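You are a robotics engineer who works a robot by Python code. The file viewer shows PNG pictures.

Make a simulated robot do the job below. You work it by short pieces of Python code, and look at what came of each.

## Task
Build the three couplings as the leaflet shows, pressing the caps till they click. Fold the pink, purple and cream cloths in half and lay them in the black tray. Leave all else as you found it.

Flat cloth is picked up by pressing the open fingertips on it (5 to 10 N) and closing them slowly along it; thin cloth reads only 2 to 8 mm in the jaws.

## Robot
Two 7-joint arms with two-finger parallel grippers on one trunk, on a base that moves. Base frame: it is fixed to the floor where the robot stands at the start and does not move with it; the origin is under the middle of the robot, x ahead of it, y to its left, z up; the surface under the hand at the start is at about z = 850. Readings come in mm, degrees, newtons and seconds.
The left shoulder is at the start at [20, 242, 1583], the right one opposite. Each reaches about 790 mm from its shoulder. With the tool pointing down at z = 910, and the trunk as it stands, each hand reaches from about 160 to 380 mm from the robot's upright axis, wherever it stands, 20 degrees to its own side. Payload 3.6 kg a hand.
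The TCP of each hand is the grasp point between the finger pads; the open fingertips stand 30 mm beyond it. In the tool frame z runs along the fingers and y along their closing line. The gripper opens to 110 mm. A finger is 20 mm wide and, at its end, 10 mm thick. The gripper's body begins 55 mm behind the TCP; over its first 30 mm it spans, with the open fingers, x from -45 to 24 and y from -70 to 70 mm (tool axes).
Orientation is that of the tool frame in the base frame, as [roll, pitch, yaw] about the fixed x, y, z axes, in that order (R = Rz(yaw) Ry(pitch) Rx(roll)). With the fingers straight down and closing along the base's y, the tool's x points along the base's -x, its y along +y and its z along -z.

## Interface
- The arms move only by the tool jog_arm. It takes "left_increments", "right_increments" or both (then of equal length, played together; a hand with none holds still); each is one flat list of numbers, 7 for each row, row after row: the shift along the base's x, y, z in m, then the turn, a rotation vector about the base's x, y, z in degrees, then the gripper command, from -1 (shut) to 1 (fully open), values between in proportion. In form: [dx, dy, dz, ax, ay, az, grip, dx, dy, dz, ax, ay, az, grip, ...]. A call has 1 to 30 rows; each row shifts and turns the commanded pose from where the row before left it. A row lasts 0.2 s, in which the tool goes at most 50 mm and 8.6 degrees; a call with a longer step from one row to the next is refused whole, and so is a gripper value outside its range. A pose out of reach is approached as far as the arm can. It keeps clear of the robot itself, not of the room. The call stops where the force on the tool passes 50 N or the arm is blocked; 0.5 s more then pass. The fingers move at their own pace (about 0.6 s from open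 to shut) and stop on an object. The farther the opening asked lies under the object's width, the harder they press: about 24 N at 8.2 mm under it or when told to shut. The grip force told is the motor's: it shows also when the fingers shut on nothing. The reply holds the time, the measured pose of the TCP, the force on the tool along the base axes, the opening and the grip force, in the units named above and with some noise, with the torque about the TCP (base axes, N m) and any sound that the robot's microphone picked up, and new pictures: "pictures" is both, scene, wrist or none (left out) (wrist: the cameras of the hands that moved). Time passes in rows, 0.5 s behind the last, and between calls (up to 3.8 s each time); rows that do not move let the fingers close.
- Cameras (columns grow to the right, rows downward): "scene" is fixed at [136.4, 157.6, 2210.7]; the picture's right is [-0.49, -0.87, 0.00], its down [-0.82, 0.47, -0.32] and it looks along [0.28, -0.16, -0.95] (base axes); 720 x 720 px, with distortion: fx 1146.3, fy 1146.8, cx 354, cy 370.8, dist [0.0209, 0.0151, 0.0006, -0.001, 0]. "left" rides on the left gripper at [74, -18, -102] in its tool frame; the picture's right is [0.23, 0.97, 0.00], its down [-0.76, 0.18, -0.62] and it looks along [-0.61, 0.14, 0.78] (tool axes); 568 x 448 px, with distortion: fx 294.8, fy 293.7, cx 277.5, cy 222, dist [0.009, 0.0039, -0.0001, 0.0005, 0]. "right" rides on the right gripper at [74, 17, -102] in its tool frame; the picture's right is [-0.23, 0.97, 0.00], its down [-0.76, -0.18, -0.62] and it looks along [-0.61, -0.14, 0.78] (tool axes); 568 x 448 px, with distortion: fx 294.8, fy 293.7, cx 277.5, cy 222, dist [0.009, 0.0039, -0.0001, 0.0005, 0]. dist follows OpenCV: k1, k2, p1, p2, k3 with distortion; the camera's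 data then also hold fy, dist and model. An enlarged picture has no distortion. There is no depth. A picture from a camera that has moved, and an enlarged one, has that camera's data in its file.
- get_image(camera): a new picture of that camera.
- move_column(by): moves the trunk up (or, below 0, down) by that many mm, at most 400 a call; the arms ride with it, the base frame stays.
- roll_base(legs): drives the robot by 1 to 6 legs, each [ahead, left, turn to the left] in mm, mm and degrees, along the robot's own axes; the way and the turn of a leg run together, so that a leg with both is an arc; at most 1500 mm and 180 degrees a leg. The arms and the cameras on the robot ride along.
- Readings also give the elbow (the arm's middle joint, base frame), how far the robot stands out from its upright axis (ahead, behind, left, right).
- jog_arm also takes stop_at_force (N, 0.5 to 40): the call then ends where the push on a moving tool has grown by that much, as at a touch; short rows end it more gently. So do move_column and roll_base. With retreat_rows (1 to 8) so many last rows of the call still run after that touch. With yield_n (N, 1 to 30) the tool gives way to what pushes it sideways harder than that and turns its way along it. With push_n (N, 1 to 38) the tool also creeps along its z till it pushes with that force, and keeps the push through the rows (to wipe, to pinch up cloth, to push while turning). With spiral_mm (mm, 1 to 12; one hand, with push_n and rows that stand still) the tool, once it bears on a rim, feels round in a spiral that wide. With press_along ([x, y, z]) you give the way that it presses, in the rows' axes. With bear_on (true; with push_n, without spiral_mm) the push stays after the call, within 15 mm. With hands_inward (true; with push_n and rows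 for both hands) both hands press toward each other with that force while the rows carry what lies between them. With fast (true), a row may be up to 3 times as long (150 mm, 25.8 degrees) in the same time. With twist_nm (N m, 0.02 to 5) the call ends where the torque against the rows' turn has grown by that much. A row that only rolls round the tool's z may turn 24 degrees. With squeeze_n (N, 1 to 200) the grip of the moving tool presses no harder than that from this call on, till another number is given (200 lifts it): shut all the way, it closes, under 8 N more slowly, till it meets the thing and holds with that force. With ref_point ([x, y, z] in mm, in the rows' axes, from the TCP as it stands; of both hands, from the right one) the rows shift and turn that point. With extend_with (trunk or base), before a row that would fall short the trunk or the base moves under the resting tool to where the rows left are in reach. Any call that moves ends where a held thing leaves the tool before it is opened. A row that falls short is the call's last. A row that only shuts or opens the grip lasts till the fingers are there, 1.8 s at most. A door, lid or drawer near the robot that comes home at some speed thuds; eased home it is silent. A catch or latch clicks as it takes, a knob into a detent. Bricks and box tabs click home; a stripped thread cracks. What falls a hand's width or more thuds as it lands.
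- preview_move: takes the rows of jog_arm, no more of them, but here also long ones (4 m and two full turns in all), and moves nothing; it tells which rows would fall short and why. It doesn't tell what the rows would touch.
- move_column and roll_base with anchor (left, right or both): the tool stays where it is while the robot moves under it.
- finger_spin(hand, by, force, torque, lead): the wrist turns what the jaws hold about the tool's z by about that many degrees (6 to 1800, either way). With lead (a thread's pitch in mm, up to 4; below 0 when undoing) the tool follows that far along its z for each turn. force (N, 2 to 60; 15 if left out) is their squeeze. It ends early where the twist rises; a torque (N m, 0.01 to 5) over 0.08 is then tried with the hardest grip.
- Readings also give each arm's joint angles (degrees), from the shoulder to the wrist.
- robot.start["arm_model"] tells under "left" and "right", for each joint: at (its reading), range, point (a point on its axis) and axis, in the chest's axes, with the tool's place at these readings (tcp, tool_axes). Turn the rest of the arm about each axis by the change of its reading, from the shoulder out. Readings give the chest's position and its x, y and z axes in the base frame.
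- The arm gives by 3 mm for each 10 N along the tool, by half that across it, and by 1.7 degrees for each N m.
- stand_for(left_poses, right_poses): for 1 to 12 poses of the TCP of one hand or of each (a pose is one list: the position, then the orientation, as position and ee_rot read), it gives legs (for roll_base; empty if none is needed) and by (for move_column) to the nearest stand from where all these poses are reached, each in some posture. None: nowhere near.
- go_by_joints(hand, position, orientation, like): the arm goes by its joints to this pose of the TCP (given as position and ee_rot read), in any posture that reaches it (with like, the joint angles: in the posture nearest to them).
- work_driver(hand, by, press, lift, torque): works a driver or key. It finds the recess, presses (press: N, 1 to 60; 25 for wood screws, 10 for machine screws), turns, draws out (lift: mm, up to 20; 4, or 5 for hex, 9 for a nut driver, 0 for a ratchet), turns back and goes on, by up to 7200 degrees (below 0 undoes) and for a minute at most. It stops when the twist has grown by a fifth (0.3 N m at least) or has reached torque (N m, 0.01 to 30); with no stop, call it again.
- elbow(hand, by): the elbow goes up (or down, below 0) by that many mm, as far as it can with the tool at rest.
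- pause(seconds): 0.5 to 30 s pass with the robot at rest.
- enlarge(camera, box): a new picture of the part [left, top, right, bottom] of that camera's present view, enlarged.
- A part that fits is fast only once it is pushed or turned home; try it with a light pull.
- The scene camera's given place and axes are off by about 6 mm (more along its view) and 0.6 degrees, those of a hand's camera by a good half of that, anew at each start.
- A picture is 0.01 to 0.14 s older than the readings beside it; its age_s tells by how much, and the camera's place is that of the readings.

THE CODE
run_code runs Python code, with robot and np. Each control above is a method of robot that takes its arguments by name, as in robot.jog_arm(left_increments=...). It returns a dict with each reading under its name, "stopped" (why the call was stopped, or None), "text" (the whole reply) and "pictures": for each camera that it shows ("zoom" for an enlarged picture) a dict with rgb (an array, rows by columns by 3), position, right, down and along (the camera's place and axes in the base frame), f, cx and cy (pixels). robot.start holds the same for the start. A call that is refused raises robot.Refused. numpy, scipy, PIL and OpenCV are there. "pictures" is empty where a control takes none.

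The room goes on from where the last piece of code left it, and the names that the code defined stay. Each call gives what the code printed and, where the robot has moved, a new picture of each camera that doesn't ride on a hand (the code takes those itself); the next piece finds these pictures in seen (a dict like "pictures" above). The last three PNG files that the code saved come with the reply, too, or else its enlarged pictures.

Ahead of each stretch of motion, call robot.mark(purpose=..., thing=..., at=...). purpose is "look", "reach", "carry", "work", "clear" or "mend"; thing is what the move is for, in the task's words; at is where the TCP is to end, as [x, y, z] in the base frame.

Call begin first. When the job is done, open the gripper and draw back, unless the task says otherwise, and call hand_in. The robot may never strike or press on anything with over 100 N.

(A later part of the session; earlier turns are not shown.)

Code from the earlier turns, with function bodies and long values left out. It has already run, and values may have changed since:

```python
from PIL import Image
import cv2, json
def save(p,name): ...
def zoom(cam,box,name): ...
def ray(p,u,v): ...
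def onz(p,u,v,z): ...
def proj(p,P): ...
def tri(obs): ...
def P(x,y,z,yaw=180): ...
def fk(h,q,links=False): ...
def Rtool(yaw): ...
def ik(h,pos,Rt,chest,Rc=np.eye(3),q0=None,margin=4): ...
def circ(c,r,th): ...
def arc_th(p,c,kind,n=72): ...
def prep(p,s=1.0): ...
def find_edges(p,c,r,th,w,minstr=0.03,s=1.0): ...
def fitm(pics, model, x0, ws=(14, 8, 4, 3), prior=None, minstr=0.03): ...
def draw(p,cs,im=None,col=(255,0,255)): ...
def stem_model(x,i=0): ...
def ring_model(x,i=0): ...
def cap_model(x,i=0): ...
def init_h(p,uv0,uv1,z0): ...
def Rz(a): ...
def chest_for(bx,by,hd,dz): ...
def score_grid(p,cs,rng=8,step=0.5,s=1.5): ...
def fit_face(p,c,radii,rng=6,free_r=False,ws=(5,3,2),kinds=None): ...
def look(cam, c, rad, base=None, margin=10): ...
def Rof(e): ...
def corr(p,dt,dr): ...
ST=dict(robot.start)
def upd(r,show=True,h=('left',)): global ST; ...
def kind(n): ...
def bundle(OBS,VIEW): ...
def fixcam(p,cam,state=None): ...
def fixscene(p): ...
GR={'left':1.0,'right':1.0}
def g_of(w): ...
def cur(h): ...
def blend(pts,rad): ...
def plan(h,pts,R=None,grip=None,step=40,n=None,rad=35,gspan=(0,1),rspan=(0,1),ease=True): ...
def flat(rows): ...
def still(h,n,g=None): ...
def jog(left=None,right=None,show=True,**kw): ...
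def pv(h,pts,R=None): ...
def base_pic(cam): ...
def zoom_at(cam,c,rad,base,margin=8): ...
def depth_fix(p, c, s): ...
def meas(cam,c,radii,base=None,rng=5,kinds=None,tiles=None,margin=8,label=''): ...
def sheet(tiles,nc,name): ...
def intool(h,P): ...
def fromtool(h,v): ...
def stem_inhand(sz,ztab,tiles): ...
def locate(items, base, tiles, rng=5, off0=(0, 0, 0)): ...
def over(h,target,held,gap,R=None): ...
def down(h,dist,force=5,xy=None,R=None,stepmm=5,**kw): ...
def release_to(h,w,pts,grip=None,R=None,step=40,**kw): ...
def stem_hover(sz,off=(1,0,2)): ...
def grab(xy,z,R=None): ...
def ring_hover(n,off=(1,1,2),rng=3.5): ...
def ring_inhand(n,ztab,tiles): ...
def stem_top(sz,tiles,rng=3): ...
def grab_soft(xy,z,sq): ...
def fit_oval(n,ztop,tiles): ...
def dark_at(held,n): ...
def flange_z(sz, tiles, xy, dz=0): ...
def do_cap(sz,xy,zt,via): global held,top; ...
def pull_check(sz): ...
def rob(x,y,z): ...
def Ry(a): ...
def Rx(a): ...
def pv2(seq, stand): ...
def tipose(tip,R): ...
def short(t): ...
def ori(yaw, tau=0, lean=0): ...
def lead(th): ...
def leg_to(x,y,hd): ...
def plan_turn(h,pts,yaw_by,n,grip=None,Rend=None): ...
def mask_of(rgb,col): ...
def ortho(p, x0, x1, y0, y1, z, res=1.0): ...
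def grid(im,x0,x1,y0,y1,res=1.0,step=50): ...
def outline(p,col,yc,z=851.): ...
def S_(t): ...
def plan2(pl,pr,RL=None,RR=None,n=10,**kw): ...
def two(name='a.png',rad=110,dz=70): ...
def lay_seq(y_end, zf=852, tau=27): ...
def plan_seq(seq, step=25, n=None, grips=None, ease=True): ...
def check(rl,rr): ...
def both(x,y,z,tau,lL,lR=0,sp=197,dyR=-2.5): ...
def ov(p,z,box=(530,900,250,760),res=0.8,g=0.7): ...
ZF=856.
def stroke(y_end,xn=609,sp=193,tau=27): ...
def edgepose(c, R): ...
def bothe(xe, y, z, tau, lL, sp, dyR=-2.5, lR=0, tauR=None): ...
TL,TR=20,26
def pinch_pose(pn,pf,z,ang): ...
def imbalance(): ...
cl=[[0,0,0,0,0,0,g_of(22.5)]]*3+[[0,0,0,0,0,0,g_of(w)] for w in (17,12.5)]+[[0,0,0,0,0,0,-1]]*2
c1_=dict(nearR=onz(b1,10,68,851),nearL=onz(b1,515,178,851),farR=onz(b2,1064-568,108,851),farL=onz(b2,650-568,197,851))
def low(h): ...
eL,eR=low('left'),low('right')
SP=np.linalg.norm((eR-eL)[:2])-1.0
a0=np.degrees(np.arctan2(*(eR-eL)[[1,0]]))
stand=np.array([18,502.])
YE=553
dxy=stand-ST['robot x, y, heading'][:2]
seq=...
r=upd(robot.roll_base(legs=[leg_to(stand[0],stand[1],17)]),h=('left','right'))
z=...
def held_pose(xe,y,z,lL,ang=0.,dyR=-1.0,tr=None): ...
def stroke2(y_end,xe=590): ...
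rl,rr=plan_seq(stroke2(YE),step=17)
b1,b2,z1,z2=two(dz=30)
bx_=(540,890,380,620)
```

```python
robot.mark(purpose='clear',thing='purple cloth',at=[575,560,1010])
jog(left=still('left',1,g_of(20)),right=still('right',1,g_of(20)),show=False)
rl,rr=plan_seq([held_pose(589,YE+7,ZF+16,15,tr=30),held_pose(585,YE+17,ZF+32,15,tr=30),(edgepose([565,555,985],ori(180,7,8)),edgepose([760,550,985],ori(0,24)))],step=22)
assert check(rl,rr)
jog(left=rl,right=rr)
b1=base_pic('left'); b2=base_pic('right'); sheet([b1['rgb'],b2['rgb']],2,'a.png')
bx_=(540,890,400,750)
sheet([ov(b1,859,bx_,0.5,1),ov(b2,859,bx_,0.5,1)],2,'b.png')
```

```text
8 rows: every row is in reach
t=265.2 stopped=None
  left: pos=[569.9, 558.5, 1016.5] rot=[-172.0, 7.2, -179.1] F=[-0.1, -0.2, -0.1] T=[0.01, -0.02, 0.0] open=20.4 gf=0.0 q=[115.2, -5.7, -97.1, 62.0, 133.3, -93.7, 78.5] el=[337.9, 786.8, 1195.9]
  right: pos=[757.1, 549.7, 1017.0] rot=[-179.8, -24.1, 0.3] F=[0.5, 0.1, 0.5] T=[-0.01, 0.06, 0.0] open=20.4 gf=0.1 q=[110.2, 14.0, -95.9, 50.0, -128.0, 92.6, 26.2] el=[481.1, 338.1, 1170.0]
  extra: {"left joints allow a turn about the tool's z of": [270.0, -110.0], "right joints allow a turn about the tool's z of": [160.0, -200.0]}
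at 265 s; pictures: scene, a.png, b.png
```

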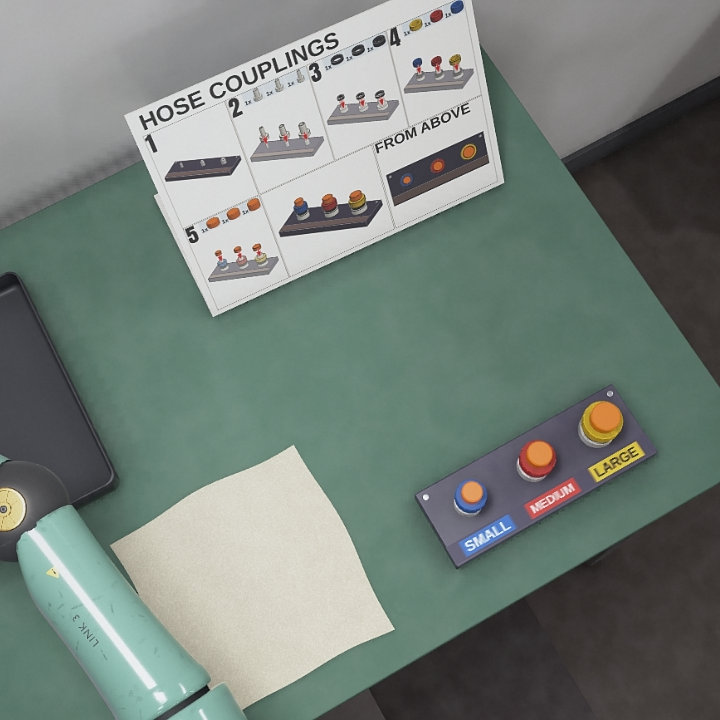

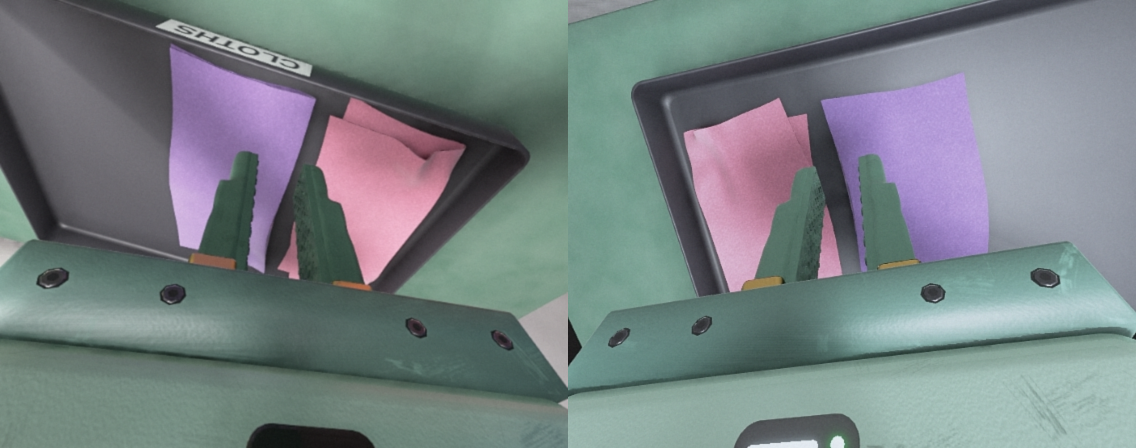

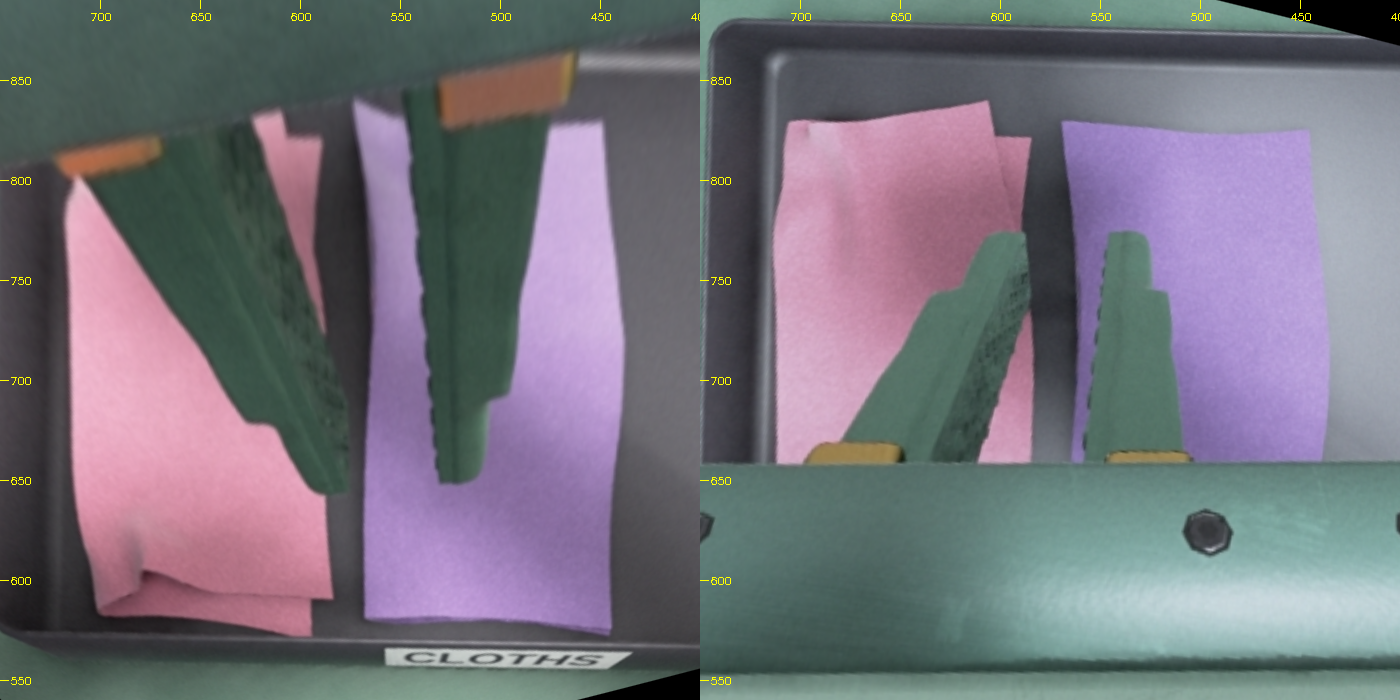

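```python
RT=Rz(5)@ori(0,32,0)
Lhold=edgepose([560,690,985],ori(180,7,8))
for yb in (640,655,670):
    print(yb,S_(pv2([(Lhold,edgepose([830,659,890],RT)),(Lhold,edgepose([830,659,855],RT)),(Lhold,edgepose([831,648,855],RT))],(15,yb,17))))
robot.mark(purpose='mend',thing='pink cloth',at=[822,659,888])
r=upd(robot.roll_base(legs=[leg_to(16,657,17)]),h=('left','right')); print(r['robot x, y, heading'],r.get('heard'))
rl,rr=plan_seq([(edgepose([562,665,985],ori(180,7,8)),edgepose([826,659,897],RT))],step=28)
for x in rr: x[6]=g_of(80)
assert check(rl,rr)
jog(left=rl,right=rr)
b1=base_pic('left'); b2=base_pic('right')
za=zoom_at('right',[820,655,862],55,b2); sheet([b1['rgb'],b2['rgb'],za['rgb']],2,'a.png')
bf=(760,880,560,740); Image.fromarray(ov(za,859,bf,0.2,0.8)).save('b.png')
```

```text
640 ok
655 ok
670 ok
t=266.9 stopped=None
  left: pos=[571.3, 715.1, 1016.1] rot=[-172.0, 7.2, -179.1] F=[-0.7, 0.6, 0.0] T=[-0.07, -0.09, 0.0] open=20.4 gf=0.0 q=[115.2, -5.5, -97.1, 62.1, 133.3, -93.6, 78.5] el=[340.1, 942.8, 1194.9]
  right: pos=[758.2, 705.7, 1016.5] rot=[179.9, -23.8, 0.3] F=[0.5, 0.0, 0.4] T=[0.01, 0.08, 0.0] open=20.4 gf=0.1 q=[110.2, 13.6, -96.1, 49.3, -127.8, 92.9, 25.8] el=[481.9, 495.0, 1169.9]
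[18.0, 651.6, 16.7] None
6 rows: every row is in reach
t=268.6 stopped=None
  left: pos=[568.3, 668.2, 1015.4] rot=[-172.0, 7.2, -179.2] F=[-0.1, 0.4, -0.2] T=[-0.05, -0.02, -0.01] open=20.4 gf=0.0 q=[115.0, -13.0, -96.7, 56.0, 133.6, -94.1, 80.1] el=[342.2, 902.0, 1192.0]
  right: pos=[818.2, 656.9, 926.7] rot=[180.0, -32.0, 4.9] F=[0.3, -0.1, 0.6] T=[0.01, 0.06, 0.01] open=80.2 gf=0.0 q=[98.6, 17.3, -93.4, 43.2, -130.4, 71.0, 24.8] el=[485.9, 475.1, 1109.0]
  extra: {"left joints allow a turn about the tool's z of": [270.0, -110.0], "right joints allow a turn about the tool's z of": [160.0, -200.0]}
at 269 s; pictures: scene, a.png, b.png
```

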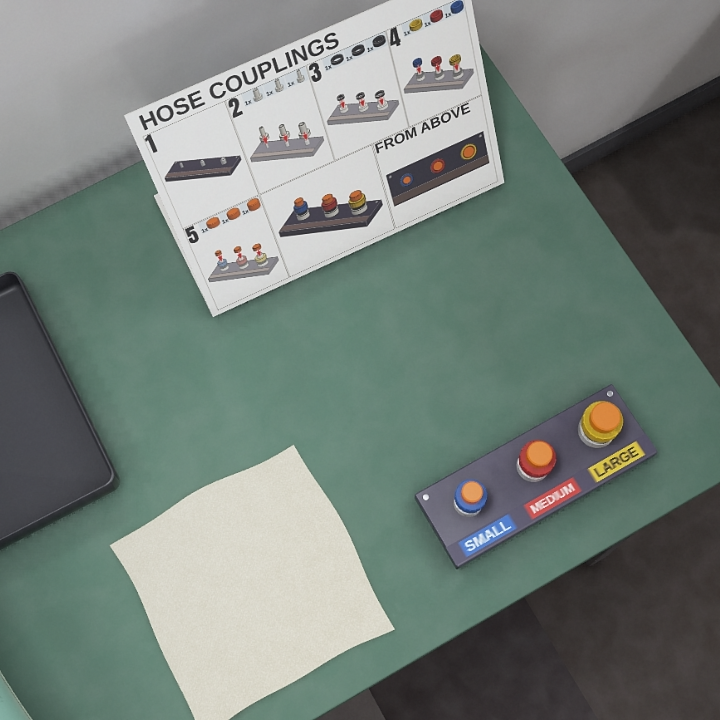

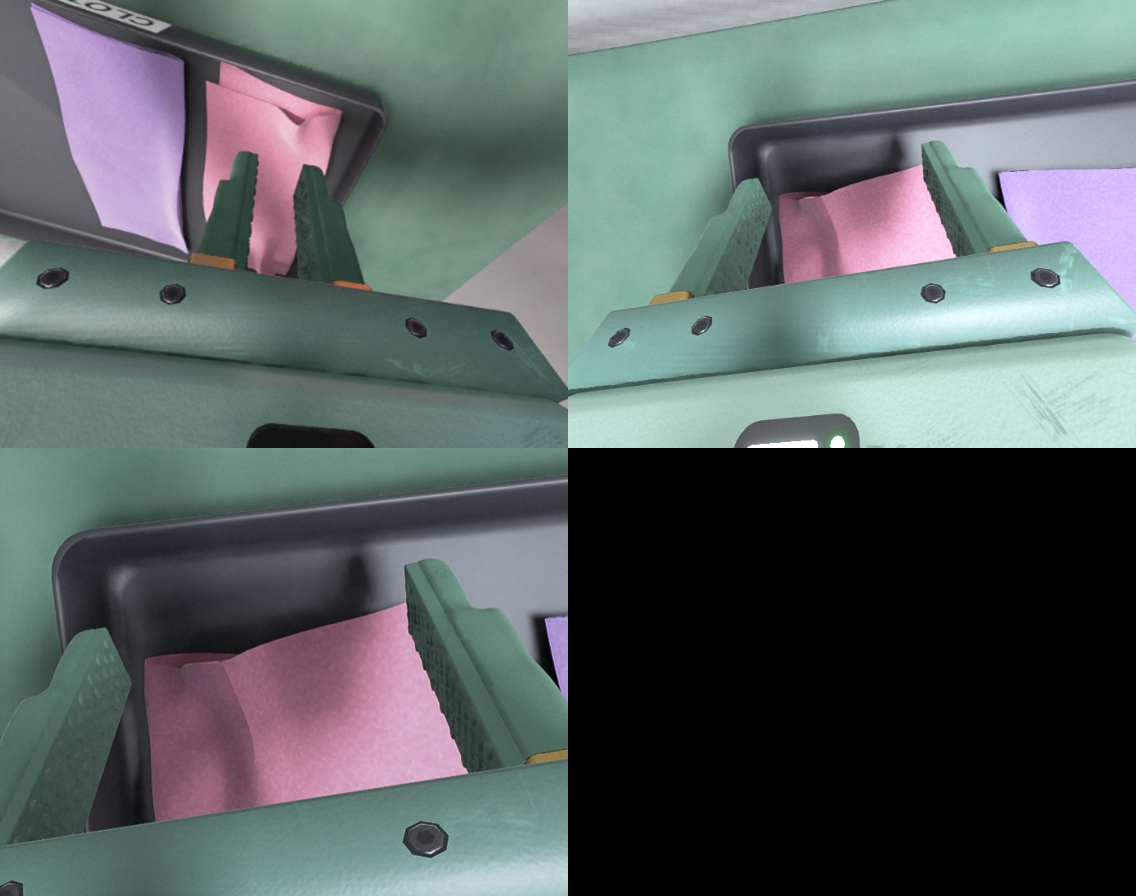

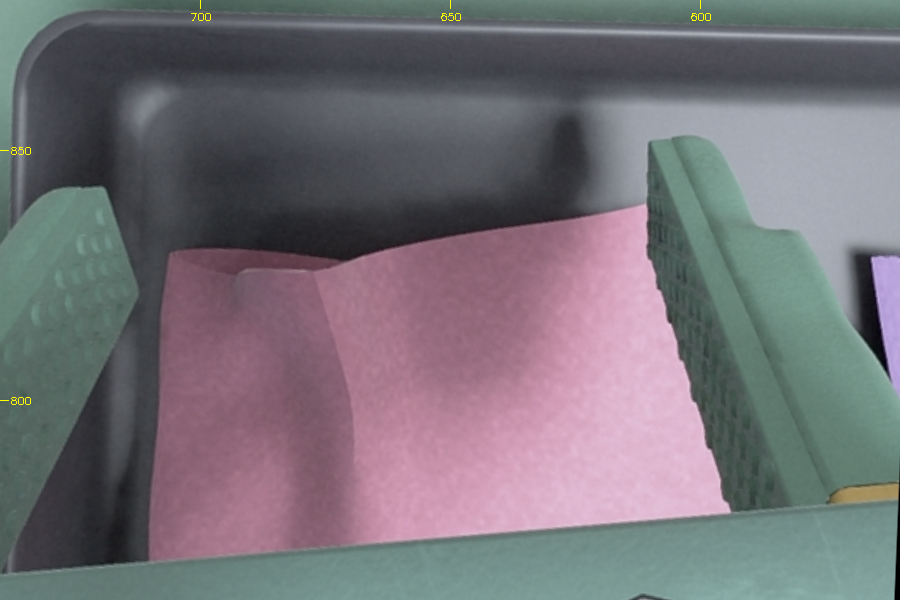

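```python
bl=base_pic('left'); br=base_pic('right'); sc=robot.get_image(camera='scene')['pictures']['scene']
sheet([bl['rgb'],br['rgb']],2,'a.png')
a=ov(bl,859,(540,890,540,760),0.5,1); b=ov(br,859,(540,890,540,760),0.5,1)
sheet([np.array(a),np.array(b)],2,'b.png')
Image.fromarray(sc['rgb']).save('c.png')
print(cur('left'),cur('right'),low('right'))
```

```text
(array([ 568.3,  668.2, 1015.4]), array([[-0.99,  0.  ,  0.13],
       [-0.01,  0.99, -0.14],
       [-0.13, -0.14, -0.98]])) (array([818.2, 656.9, 926.7]), array([[ 0.84,  0.09,  0.53],
       [ 0.07, -1.  ,  0.05],
       [ 0.53,  0.  , -0.85]])) [826.01 657.57 896.22]
at 269 s; pictures: a.png, b.png, c.png
```

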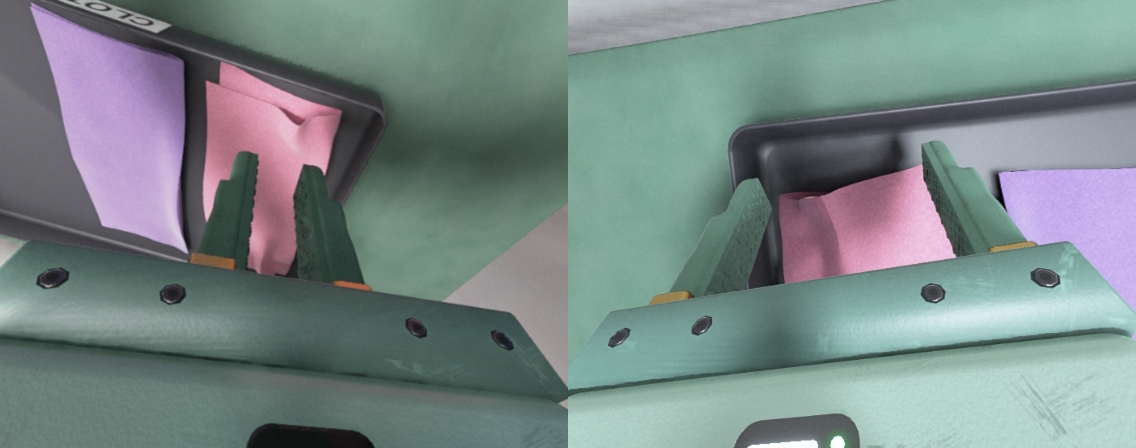

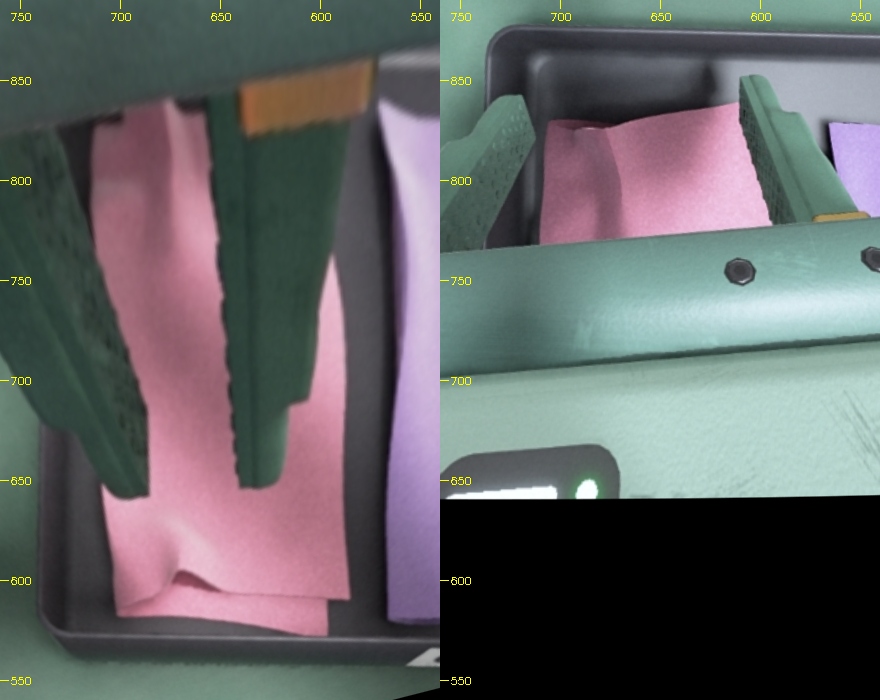

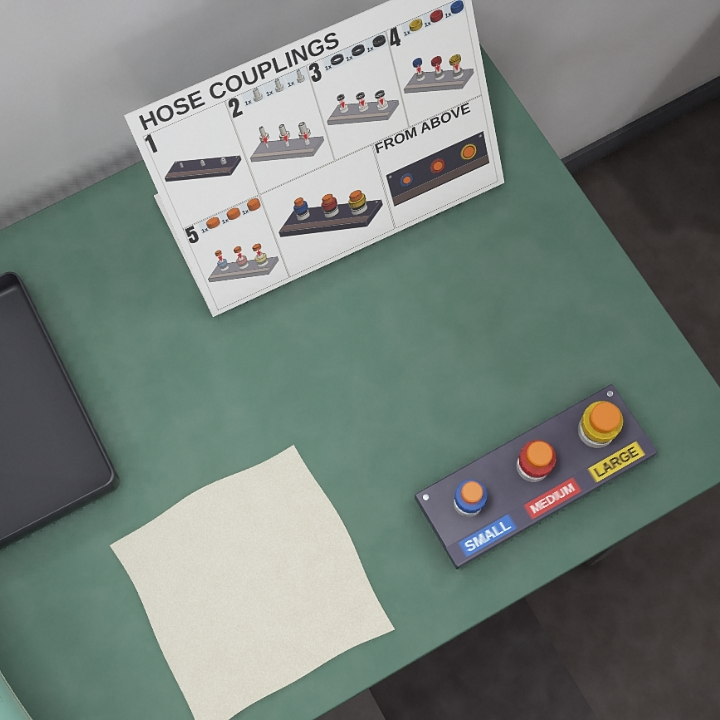

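```python
RT=Rz(6)@ori(0,32,0)
p,R=edgepose([829.5,657.5,862],RT)
robot.mark(purpose='mend',thing='pink cloth',at=[float(v) for v in edgepose([829.5,657.5,857],RT)[0]])
rr=plan('right',[p],R=R,step=14)
print(robot.preview_move(right_increments=flat(rr))['text'][:200])
jog(right=rr,stop_at_force=6)
print(low('right'))
b=base_pic('right')
z=zoom_at('right',low('right'),90,b)
sheet([b['rgb'],z['rgb']],2,'a.png')
ov(b,859,(740,890,560,760),0.25,1).save('b.png') if hasattr(ov(b,859,(740,890,560,760),0.25,1),'save') else Image.fromarray(ov(b,859,(740,890,560,760),0.25,1)).save('b.png')
```

```text
every row is in reach
t=270.3 stopped=None
  right: pos=[821.3, 656.7, 893.4] rot=[-180.0, -32.0, 6.0] F=[0.2, 0.0, 0.5] T=[0.0, 0.04, 0.02] open=80.2 gf=0.0 q=[95.0, 15.5, -92.5, 38.8, -129.7, 66.5, 23.5] el=[483.0, 485.0, 1090.1]
  extra: {"right joints allow a turn about the tool's z of": [160.0, -200.0]}
[829.1  657.52 862.92]
Traceback (most recent call last):
  File "code100", line 9, in <module>
    z=zoom_at('right',low('right'),90,b)
  File "code21", line 10, in zoom_at
    return fixcam(look(cam,c,rad,base,margin),cam)
                  ~~~~^^^^^^^^^^^^^^^^^^^^^^^
  File "code13", line 10, in look
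    return robot.enlarge(camera=cam,box=box)['pictures']['zoom']
           ~~~~~~~~~~~~~^^^^^^^^^^^^^^^^^^^^
Refused: -16 is not a number from 0 to 568
at 270 s; pictures: scene
```

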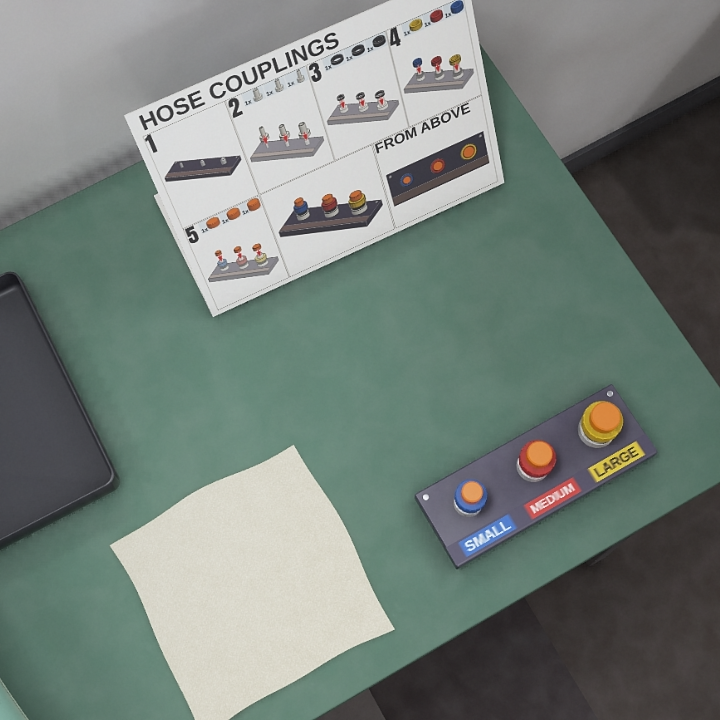

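```python
b=base_pic('right')
z=robot.enlarge(camera='right',box=[140,90,440,290])['pictures']['zoom']
Image.fromarray(z['rgb']).save('a.png')
Image.fromarray(np.array(ov(b,859,(760,890,560,760),0.25,1))).save('b.png')
p,R=cur('right')
for s in (1,-1):
    print([np.round(p+R@[x,s*y,30],1) for x in (-9.5,9.5) for y in (40,50)])
```

```text
[array([833.3, 617.7, 862.9]), array([834.3, 607.8, 862.9]), array([849.3, 619.4, 873. ]), array([850.3, 609.5, 873. ])]
[array([824.9, 697.3, 862.9]), array([823.9, 707.2, 862.9]), array([840.9, 699. , 873. ]), array([839.9, 708.9, 873. ])]
at 270 s; pictures: a.png, b.png
```

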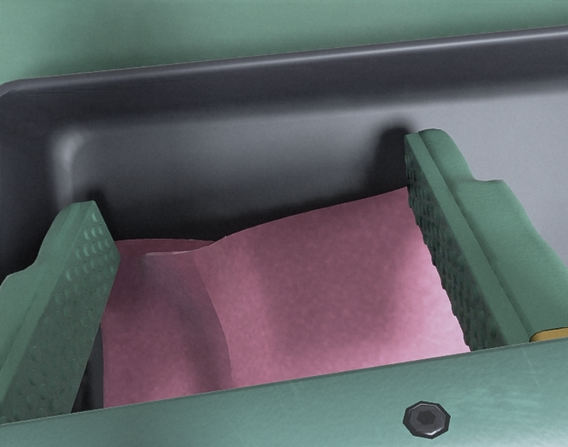

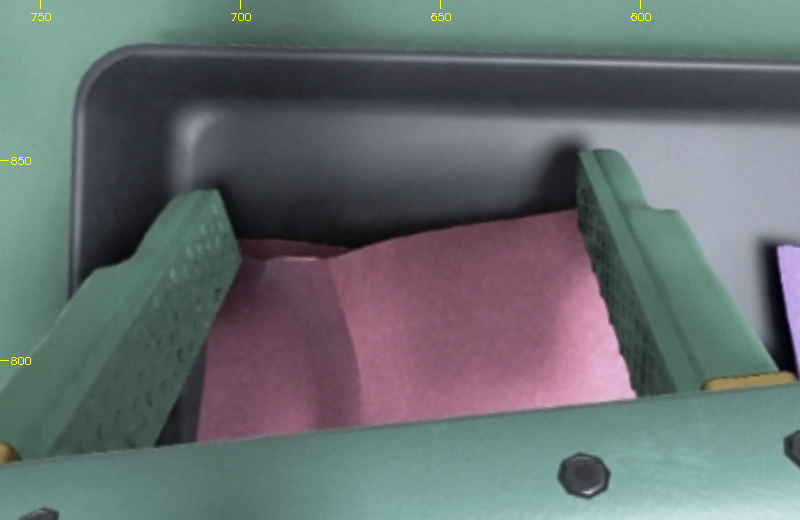

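```python
jog(right=still('right',6),push_n=5,press_along=[0,0,-1])
imbalance(); print(low('right'))
b=base_pic('right')
Image.fromarray(np.array(ov(b,859,(760,890,560,760),0.25,1))).save('b.png')
```

```text
t=271.7 stopped=None
  right: pos=[821.3, 656.7, 887.2] rot=[-179.9, -32.1, 5.9] F=[0.6, -0.6, 4.6] T=[0.09, 0.03, 0.01] open=80.2 gf=0.1 q=[94.2, 15.2, -92.4, 38.1, -129.8, 65.6, 23.9] el=[483.1, 485.9, 1086.0]
  extra: {'left_mean force': [-0.07, 0.25, -0.33], 'right_mean force': [0.57, -0.14, 1.57], "right joints allow a turn about the tool's z of": [160.0, -200.0]}
{'left': (-70.0, [-0.1, 0.4, -0.4], [-0.07, -0.01, -0.01]), 'right': (19.6, [0.6, -0.6, 4.6], [0.09, 0.03, 0.01])}
[829.15 657.56 856.74]
at 272 s; pictures: scene, b.png
```

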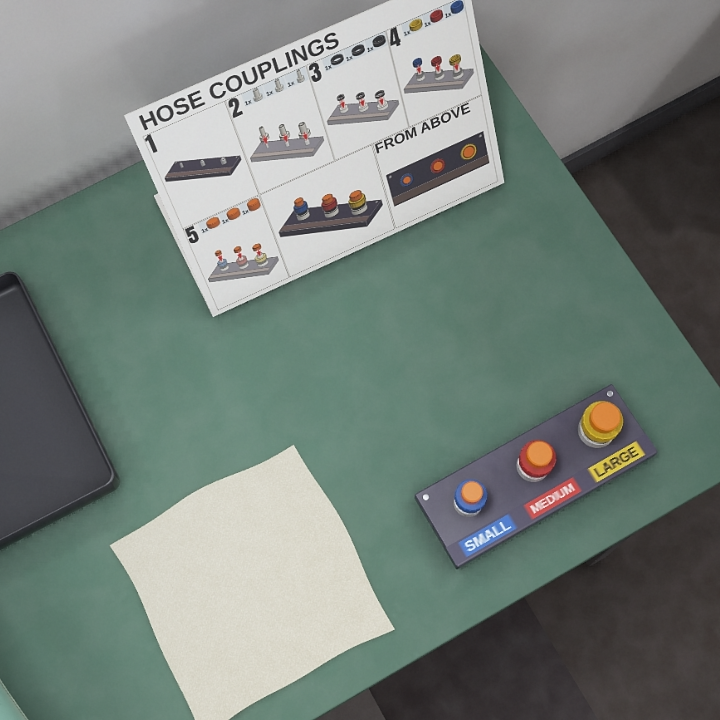

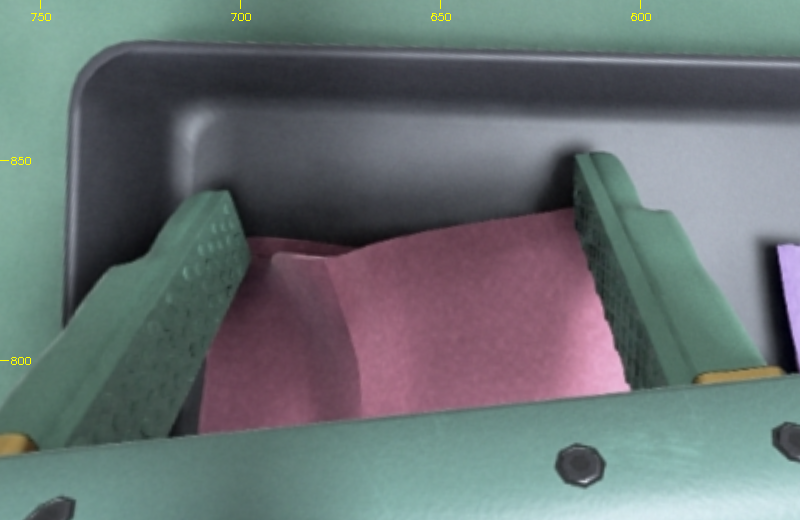

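```python
robot.mark(purpose='mend',thing='pink cloth',at=[821,647,887])
rows=[[0,0,0,0.15,0,0,GR['right']]]
for w in (84,88,92,96,100):
    rows.append([-0.0003,-0.002,0,0,0,-0.55,g_of(w)])
rows.append([0,0,0,0,0,0,g_of(100)])
jog(right=rows,push_n=5,press_along=[0,0,-1])
imbalance(); print(low('right'))
b=base_pic('right'); bl=base_pic('left')
Image.fromarray(np.array(ov(b,859,(760,890,560,760),0.25,1))).save('b.png')
Image.fromarray(np.array(ov(bl,859,(540,890,540,760),0.5,1))).save('a.png')
```

```text
t=273.4 stopped=None
  right: pos=[819.5, 647.6, 887.1] rot=[-179.8, -32.4, 3.5] F=[0.6, 0.3, 5.0] T=[0.19, 0.03, 0.02] open=100.0 gf=0.2 q=[94.5, 17.2, -93.2, 41.5, -131.5, 66.5, 27.9] el=[484.0, 475.1, 1087.0]
  extra: {"right joints allow a turn about the tool's z of": [150.0, -200.0]}
{'left': (-110.0, [-0.1, 0.8, -0.2], [-0.11, -0.02, -0.02]), 'right': (38.0, [0.6, 0.3, 5.0], [0.19, 0.03, 0.02])}
[827.53 648.2  856.68]
at 274 s; pictures: scene, b.png, a.png
```

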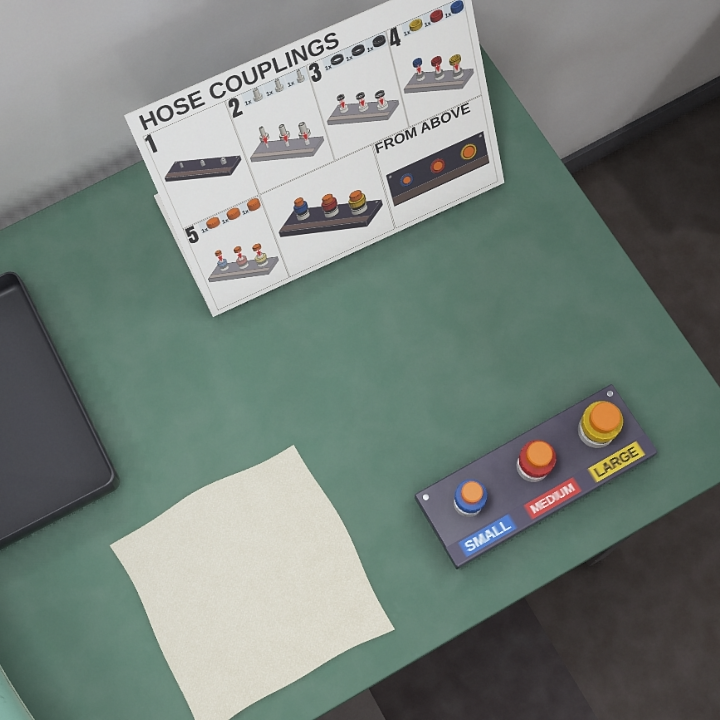

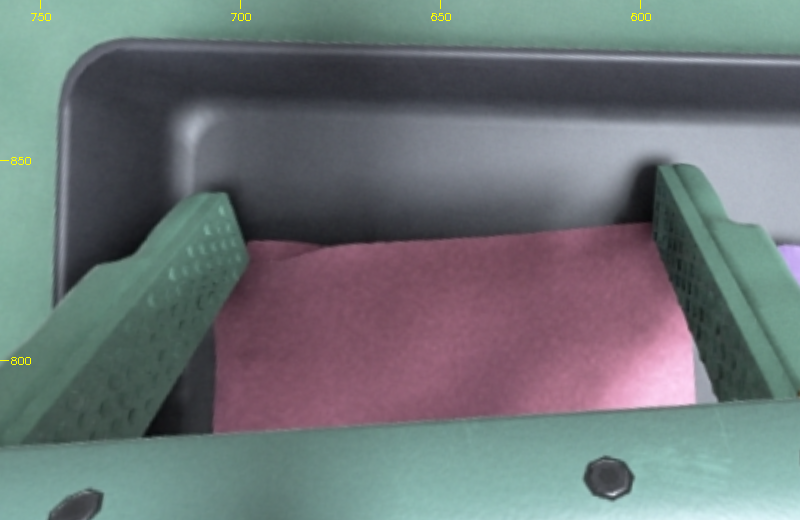

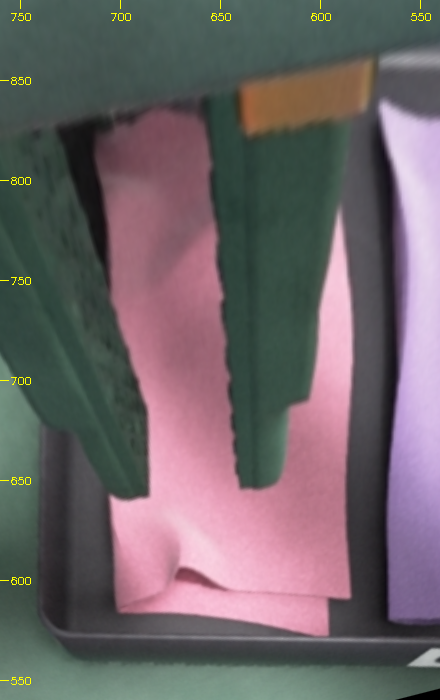

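```python
p,R=edgepose([775,650,975],ori(0,24))
robot.mark(purpose='clear',thing='pink cloth',at=[float(v) for v in p])
p0=cur('right')[0]
rr=plan('right',[p0+[-3,0,35],p],R=R,step=26,grip=g_of(36),gspan=(0.55,1))
print(robot.preview_move(right_increments=flat(rr))['text'][:200])
jog(right=rr)
b=base_pic('right'); bl=base_pic('left')
sheet([bl['rgb'],b['rgb']],2,'a.png')
sheet([np.array(ov(bl,859,(540,890,540,760),0.5,1)),np.array(ov(b,859,(540,890,540,760),0.5,1))],2,'b.png')
```

```text
every row is in reach
t=275.3 stopped=None
  right: pos=[771.8, 649.3, 1003.9] rot=[-179.7, -23.8, -0.4] F=[0.4, -0.1, 0.5] T=[0.02, 0.06, 0.0] open=35.7 gf=0.0 q=[109.2, 22.1, -96.2, 55.2, -127.5, 90.5, 25.1] el=[486.1, 448.9, 1162.9]
  extra: {"right joints allow a turn about the tool's z of": [160.0, -200.0]}
at 275 s; pictures: scene, a.png, b.png
```

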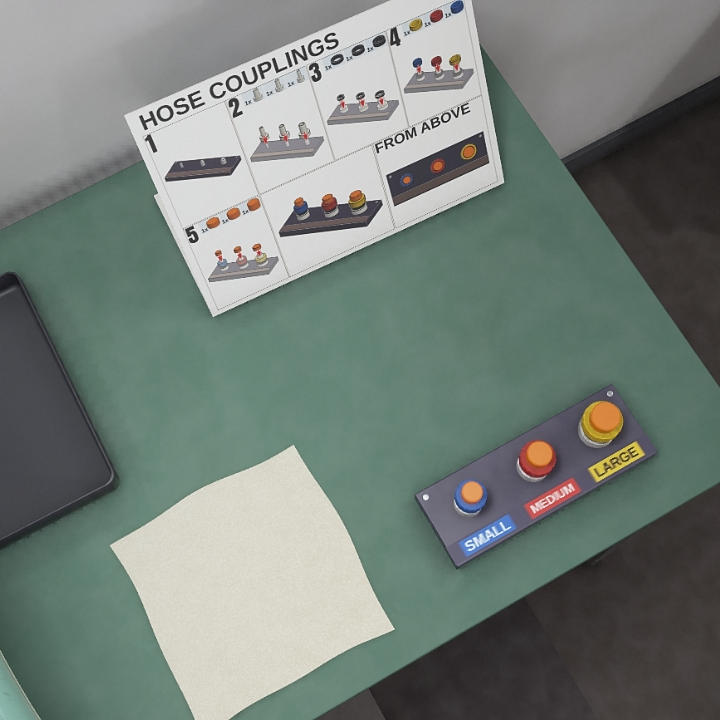

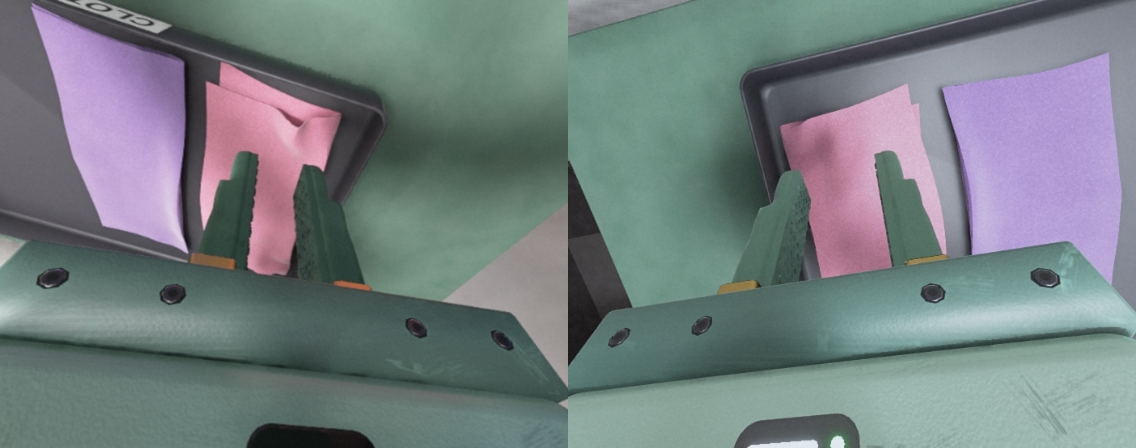

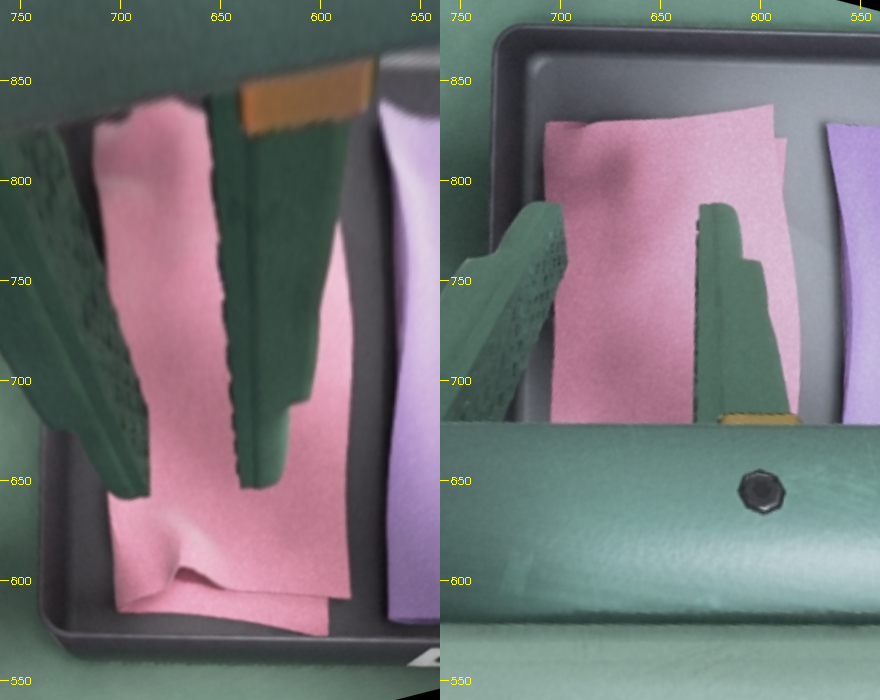

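```python
sc=fixscene(robot.get_image(camera='scene')['pictures']['scene'])
im=outline(sc,'cream',195)
Image.fromarray(np.array(im)).save('a.png')
print(ST['robot x, y, heading'])
```

```text
corners {'nearR': (245.0, 73.5), 'nearL': (269.5, 321.0), 'farR': (496.5, 71.0), 'farL': (497.5, 318.0)}
  edges [(260, 73.5, 305.5), (292, 73.0, 320.0), (324, 70.0, 320.0), (356, 66.0, 319.5), (388, 64.0, 317.5), (420, 65.5, 315.0), (452, 68.0, 315.0), (484, 70.0, 317.5)]
  ends at middle 250.5 505.0
[18.0, 651.1, 16.6]
at 275 s; pictures: a.png
```

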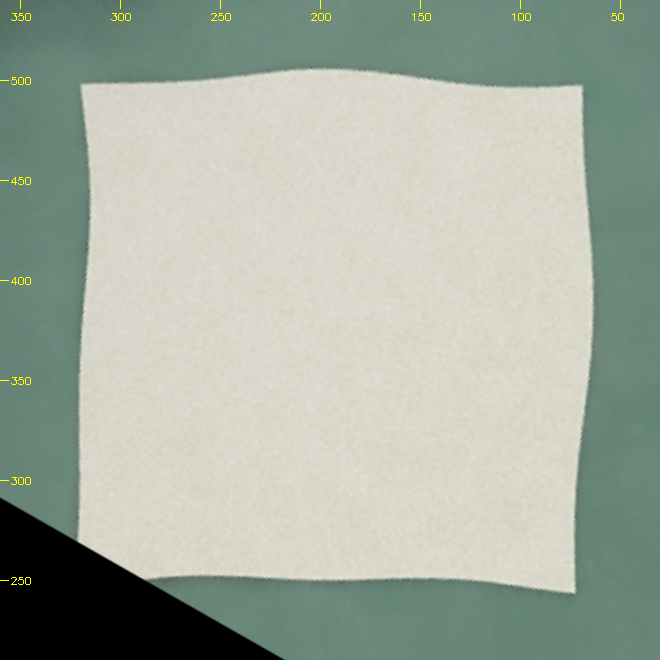

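```python
stand=np.array([-105.,143.,17.]); bx,by,h0=ST['robot x, y, heading']
def to_now(pose):
    p,R=pose; Q=Rz(h0-stand[2]); return (Q@(np.array(p)-[stand[0],stand[1],0])+[bx,by,0],Q@R)
tgt=bothe(270,195,975,6,0,205,tauR=8)
robot.mark(purpose='reach',thing='cream cloth',at=[float(v) for v in tgt[0][0]])
rl,rr=plan_seq([tuple(to_now(q) for q in tgt)],step=34,grips=g_of(36))
assert check(rl,rr)
jog(left=rl,right=rr)
r=robot.roll_base(legs=[leg_to(*stand)]); upd(r,True,['left','right'])
print(ST['robot x, y, heading'],low('left'),low('right'))
bl=base_pic('left'); br=base_pic('right')
sheet([bl['rgb'],br['rgb']],2,'a.png')
sheet([np.array(ov(bl,851,(210,540,30,360),0.6,1)),np.array(ov(br,851,(210,540,30,360),0.6,1))],2,'b.png')
```

```text
7 rows: every row is in reach
t=277.2 stopped=None
  left: pos=[399.3, 701.4, 1005.5] rot=[-179.9, 6.1, -180.0] F=[0.1, -0.2, -0.3] T=[0.03, 0.0, 0.0] open=36.4 gf=0.1 q=[127.5, 1.6, -101.0, 106.1, 132.0, -87.1, 109.3] el=[314.0, 975.0, 1258.0]
  right: pos=[603.2, 697.2, 1006.4] rot=[179.9, -8.1, -0.1] F=[0.8, 0.1, 0.1] T=[-0.03, 0.09, 0.01] open=35.7 gf=0.0 q=[113.1, 26.4, -95.2, 87.0, -122.2, 107.8, 42.5] el=[481.9, 423.9, 1182.1]
  extra: {"left joints allow a turn about the tool's z of": [330.0, -100.0], "right joints allow a turn about the tool's z of": [150.0, -220.0]}
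t=281.4 stopped=None
  left: pos=[276.9, 190.9, 1005.7] rot=[-180.0, 6.0, -179.8] F=[-0.1, 0.0, -0.3] T=[0.0, -0.02, -0.01] open=36.4 gf=0.1 q=[127.1, 3.3, -100.9, 106.9, 131.9, -87.1, 108.5] el=[189.1, 476.1, 1255.9]
  right: pos=[480.2, 187.7, 1006.6] rot=[179.7, -7.7, -0.1] F=[0.4, 0.1, 0.0] T=[-0.02, 0.03, 0.0] open=35.7 gf=0.1 q=[113.3, 24.3, -95.6, 84.4, -121.8, 108.5, 41.7] el=[360.9, -72.9, 1183.9]
[-101.6, 144.5, 16.8] [270.59 190.88 974.87] [474.8  187.55 975.6 ]
at 281 s; pictures: scene, a.png, b.png
```

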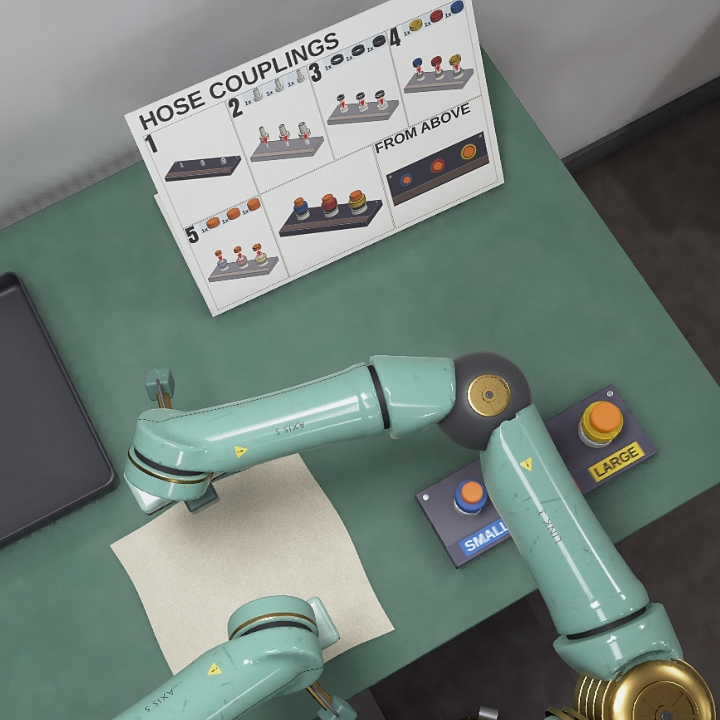

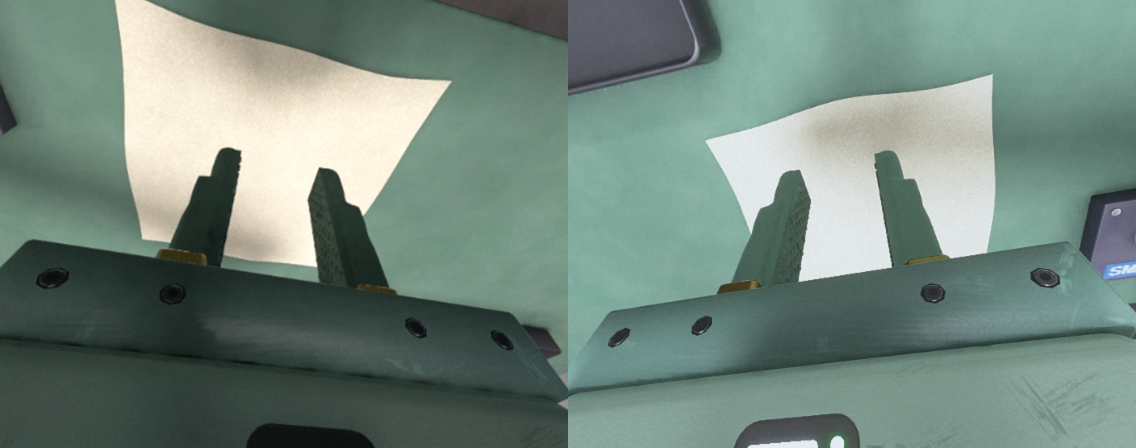

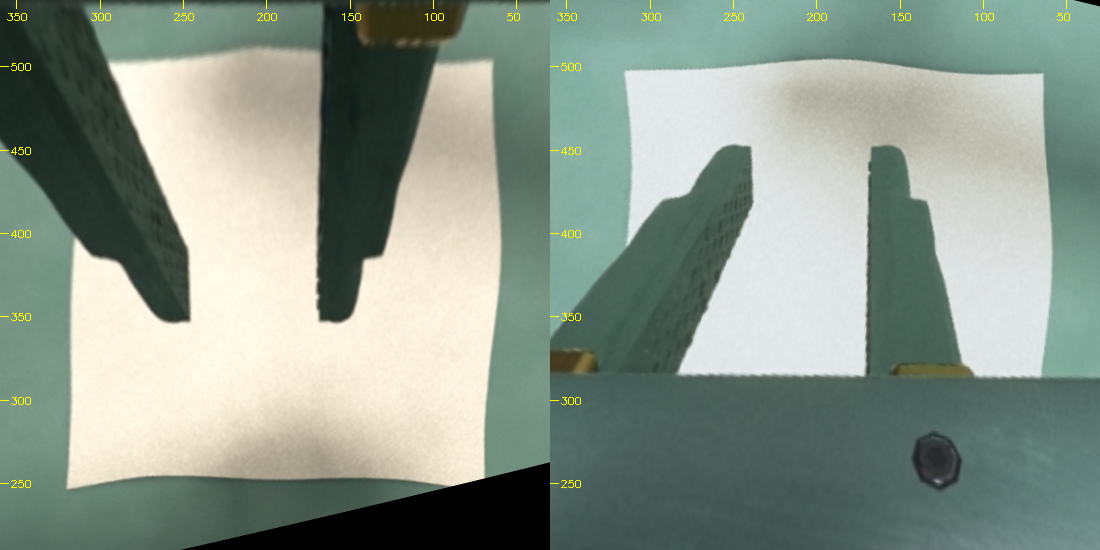

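```python
_mo=mask_of
def mask_of(rgb,col):
    if col!='cream': return _mo(rgb,col)
    a=rgb.astype(int); R,G,B=a[...,0],a[...,1],a[...,2]
    m=(R>135)&(R-G>-14)
    return cv2.morphologyEx(m.astype(np.uint8),cv2.MORPH_OPEN,np.ones((3,3),np.uint8))
i1=outline(bl,'cream',193); i2=outline(br,'cream',190)
sheet([np.array(i1),np.array(i2)],2,'a.png')
print(TL,TR,SP,ZF)
```

```text
corners {'nearR': (253.5, 69.5), 'nearL': (247.5, 320.5), 'farR': (504.5, 65.5), 'farL': (503.0, 295.0)}
  edges [(260, 69.5, 319.5), (292, 69.0, 318.0), (324, 66.0, 318.0), (356, 62.0, 318.0), (388, 59.5, 316.5), (420, 60.5, 260.5), (452, 63.5, 274.5), (484, 64.5, 288.0)]
  ends at middle 253.0 511.0
  corners {'nearR': (314.0, 67.0), 'nearL': (317.0, 283.0), 'farR': (495.5, 65.5), 'farL': (497.0, 313.5)}
  edges [(324, 66.0, 281.0), (356, 61.5, 265.5), (388, 60.0, 252.0), (420, 61.0, 311.0), (452, 63.5, 310.5), (484, 65.0, 313.0)]
  ends at middle 314.5 504.5
20 26 213.55806982771037 856.0
at 281 s; pictures: a.png
```

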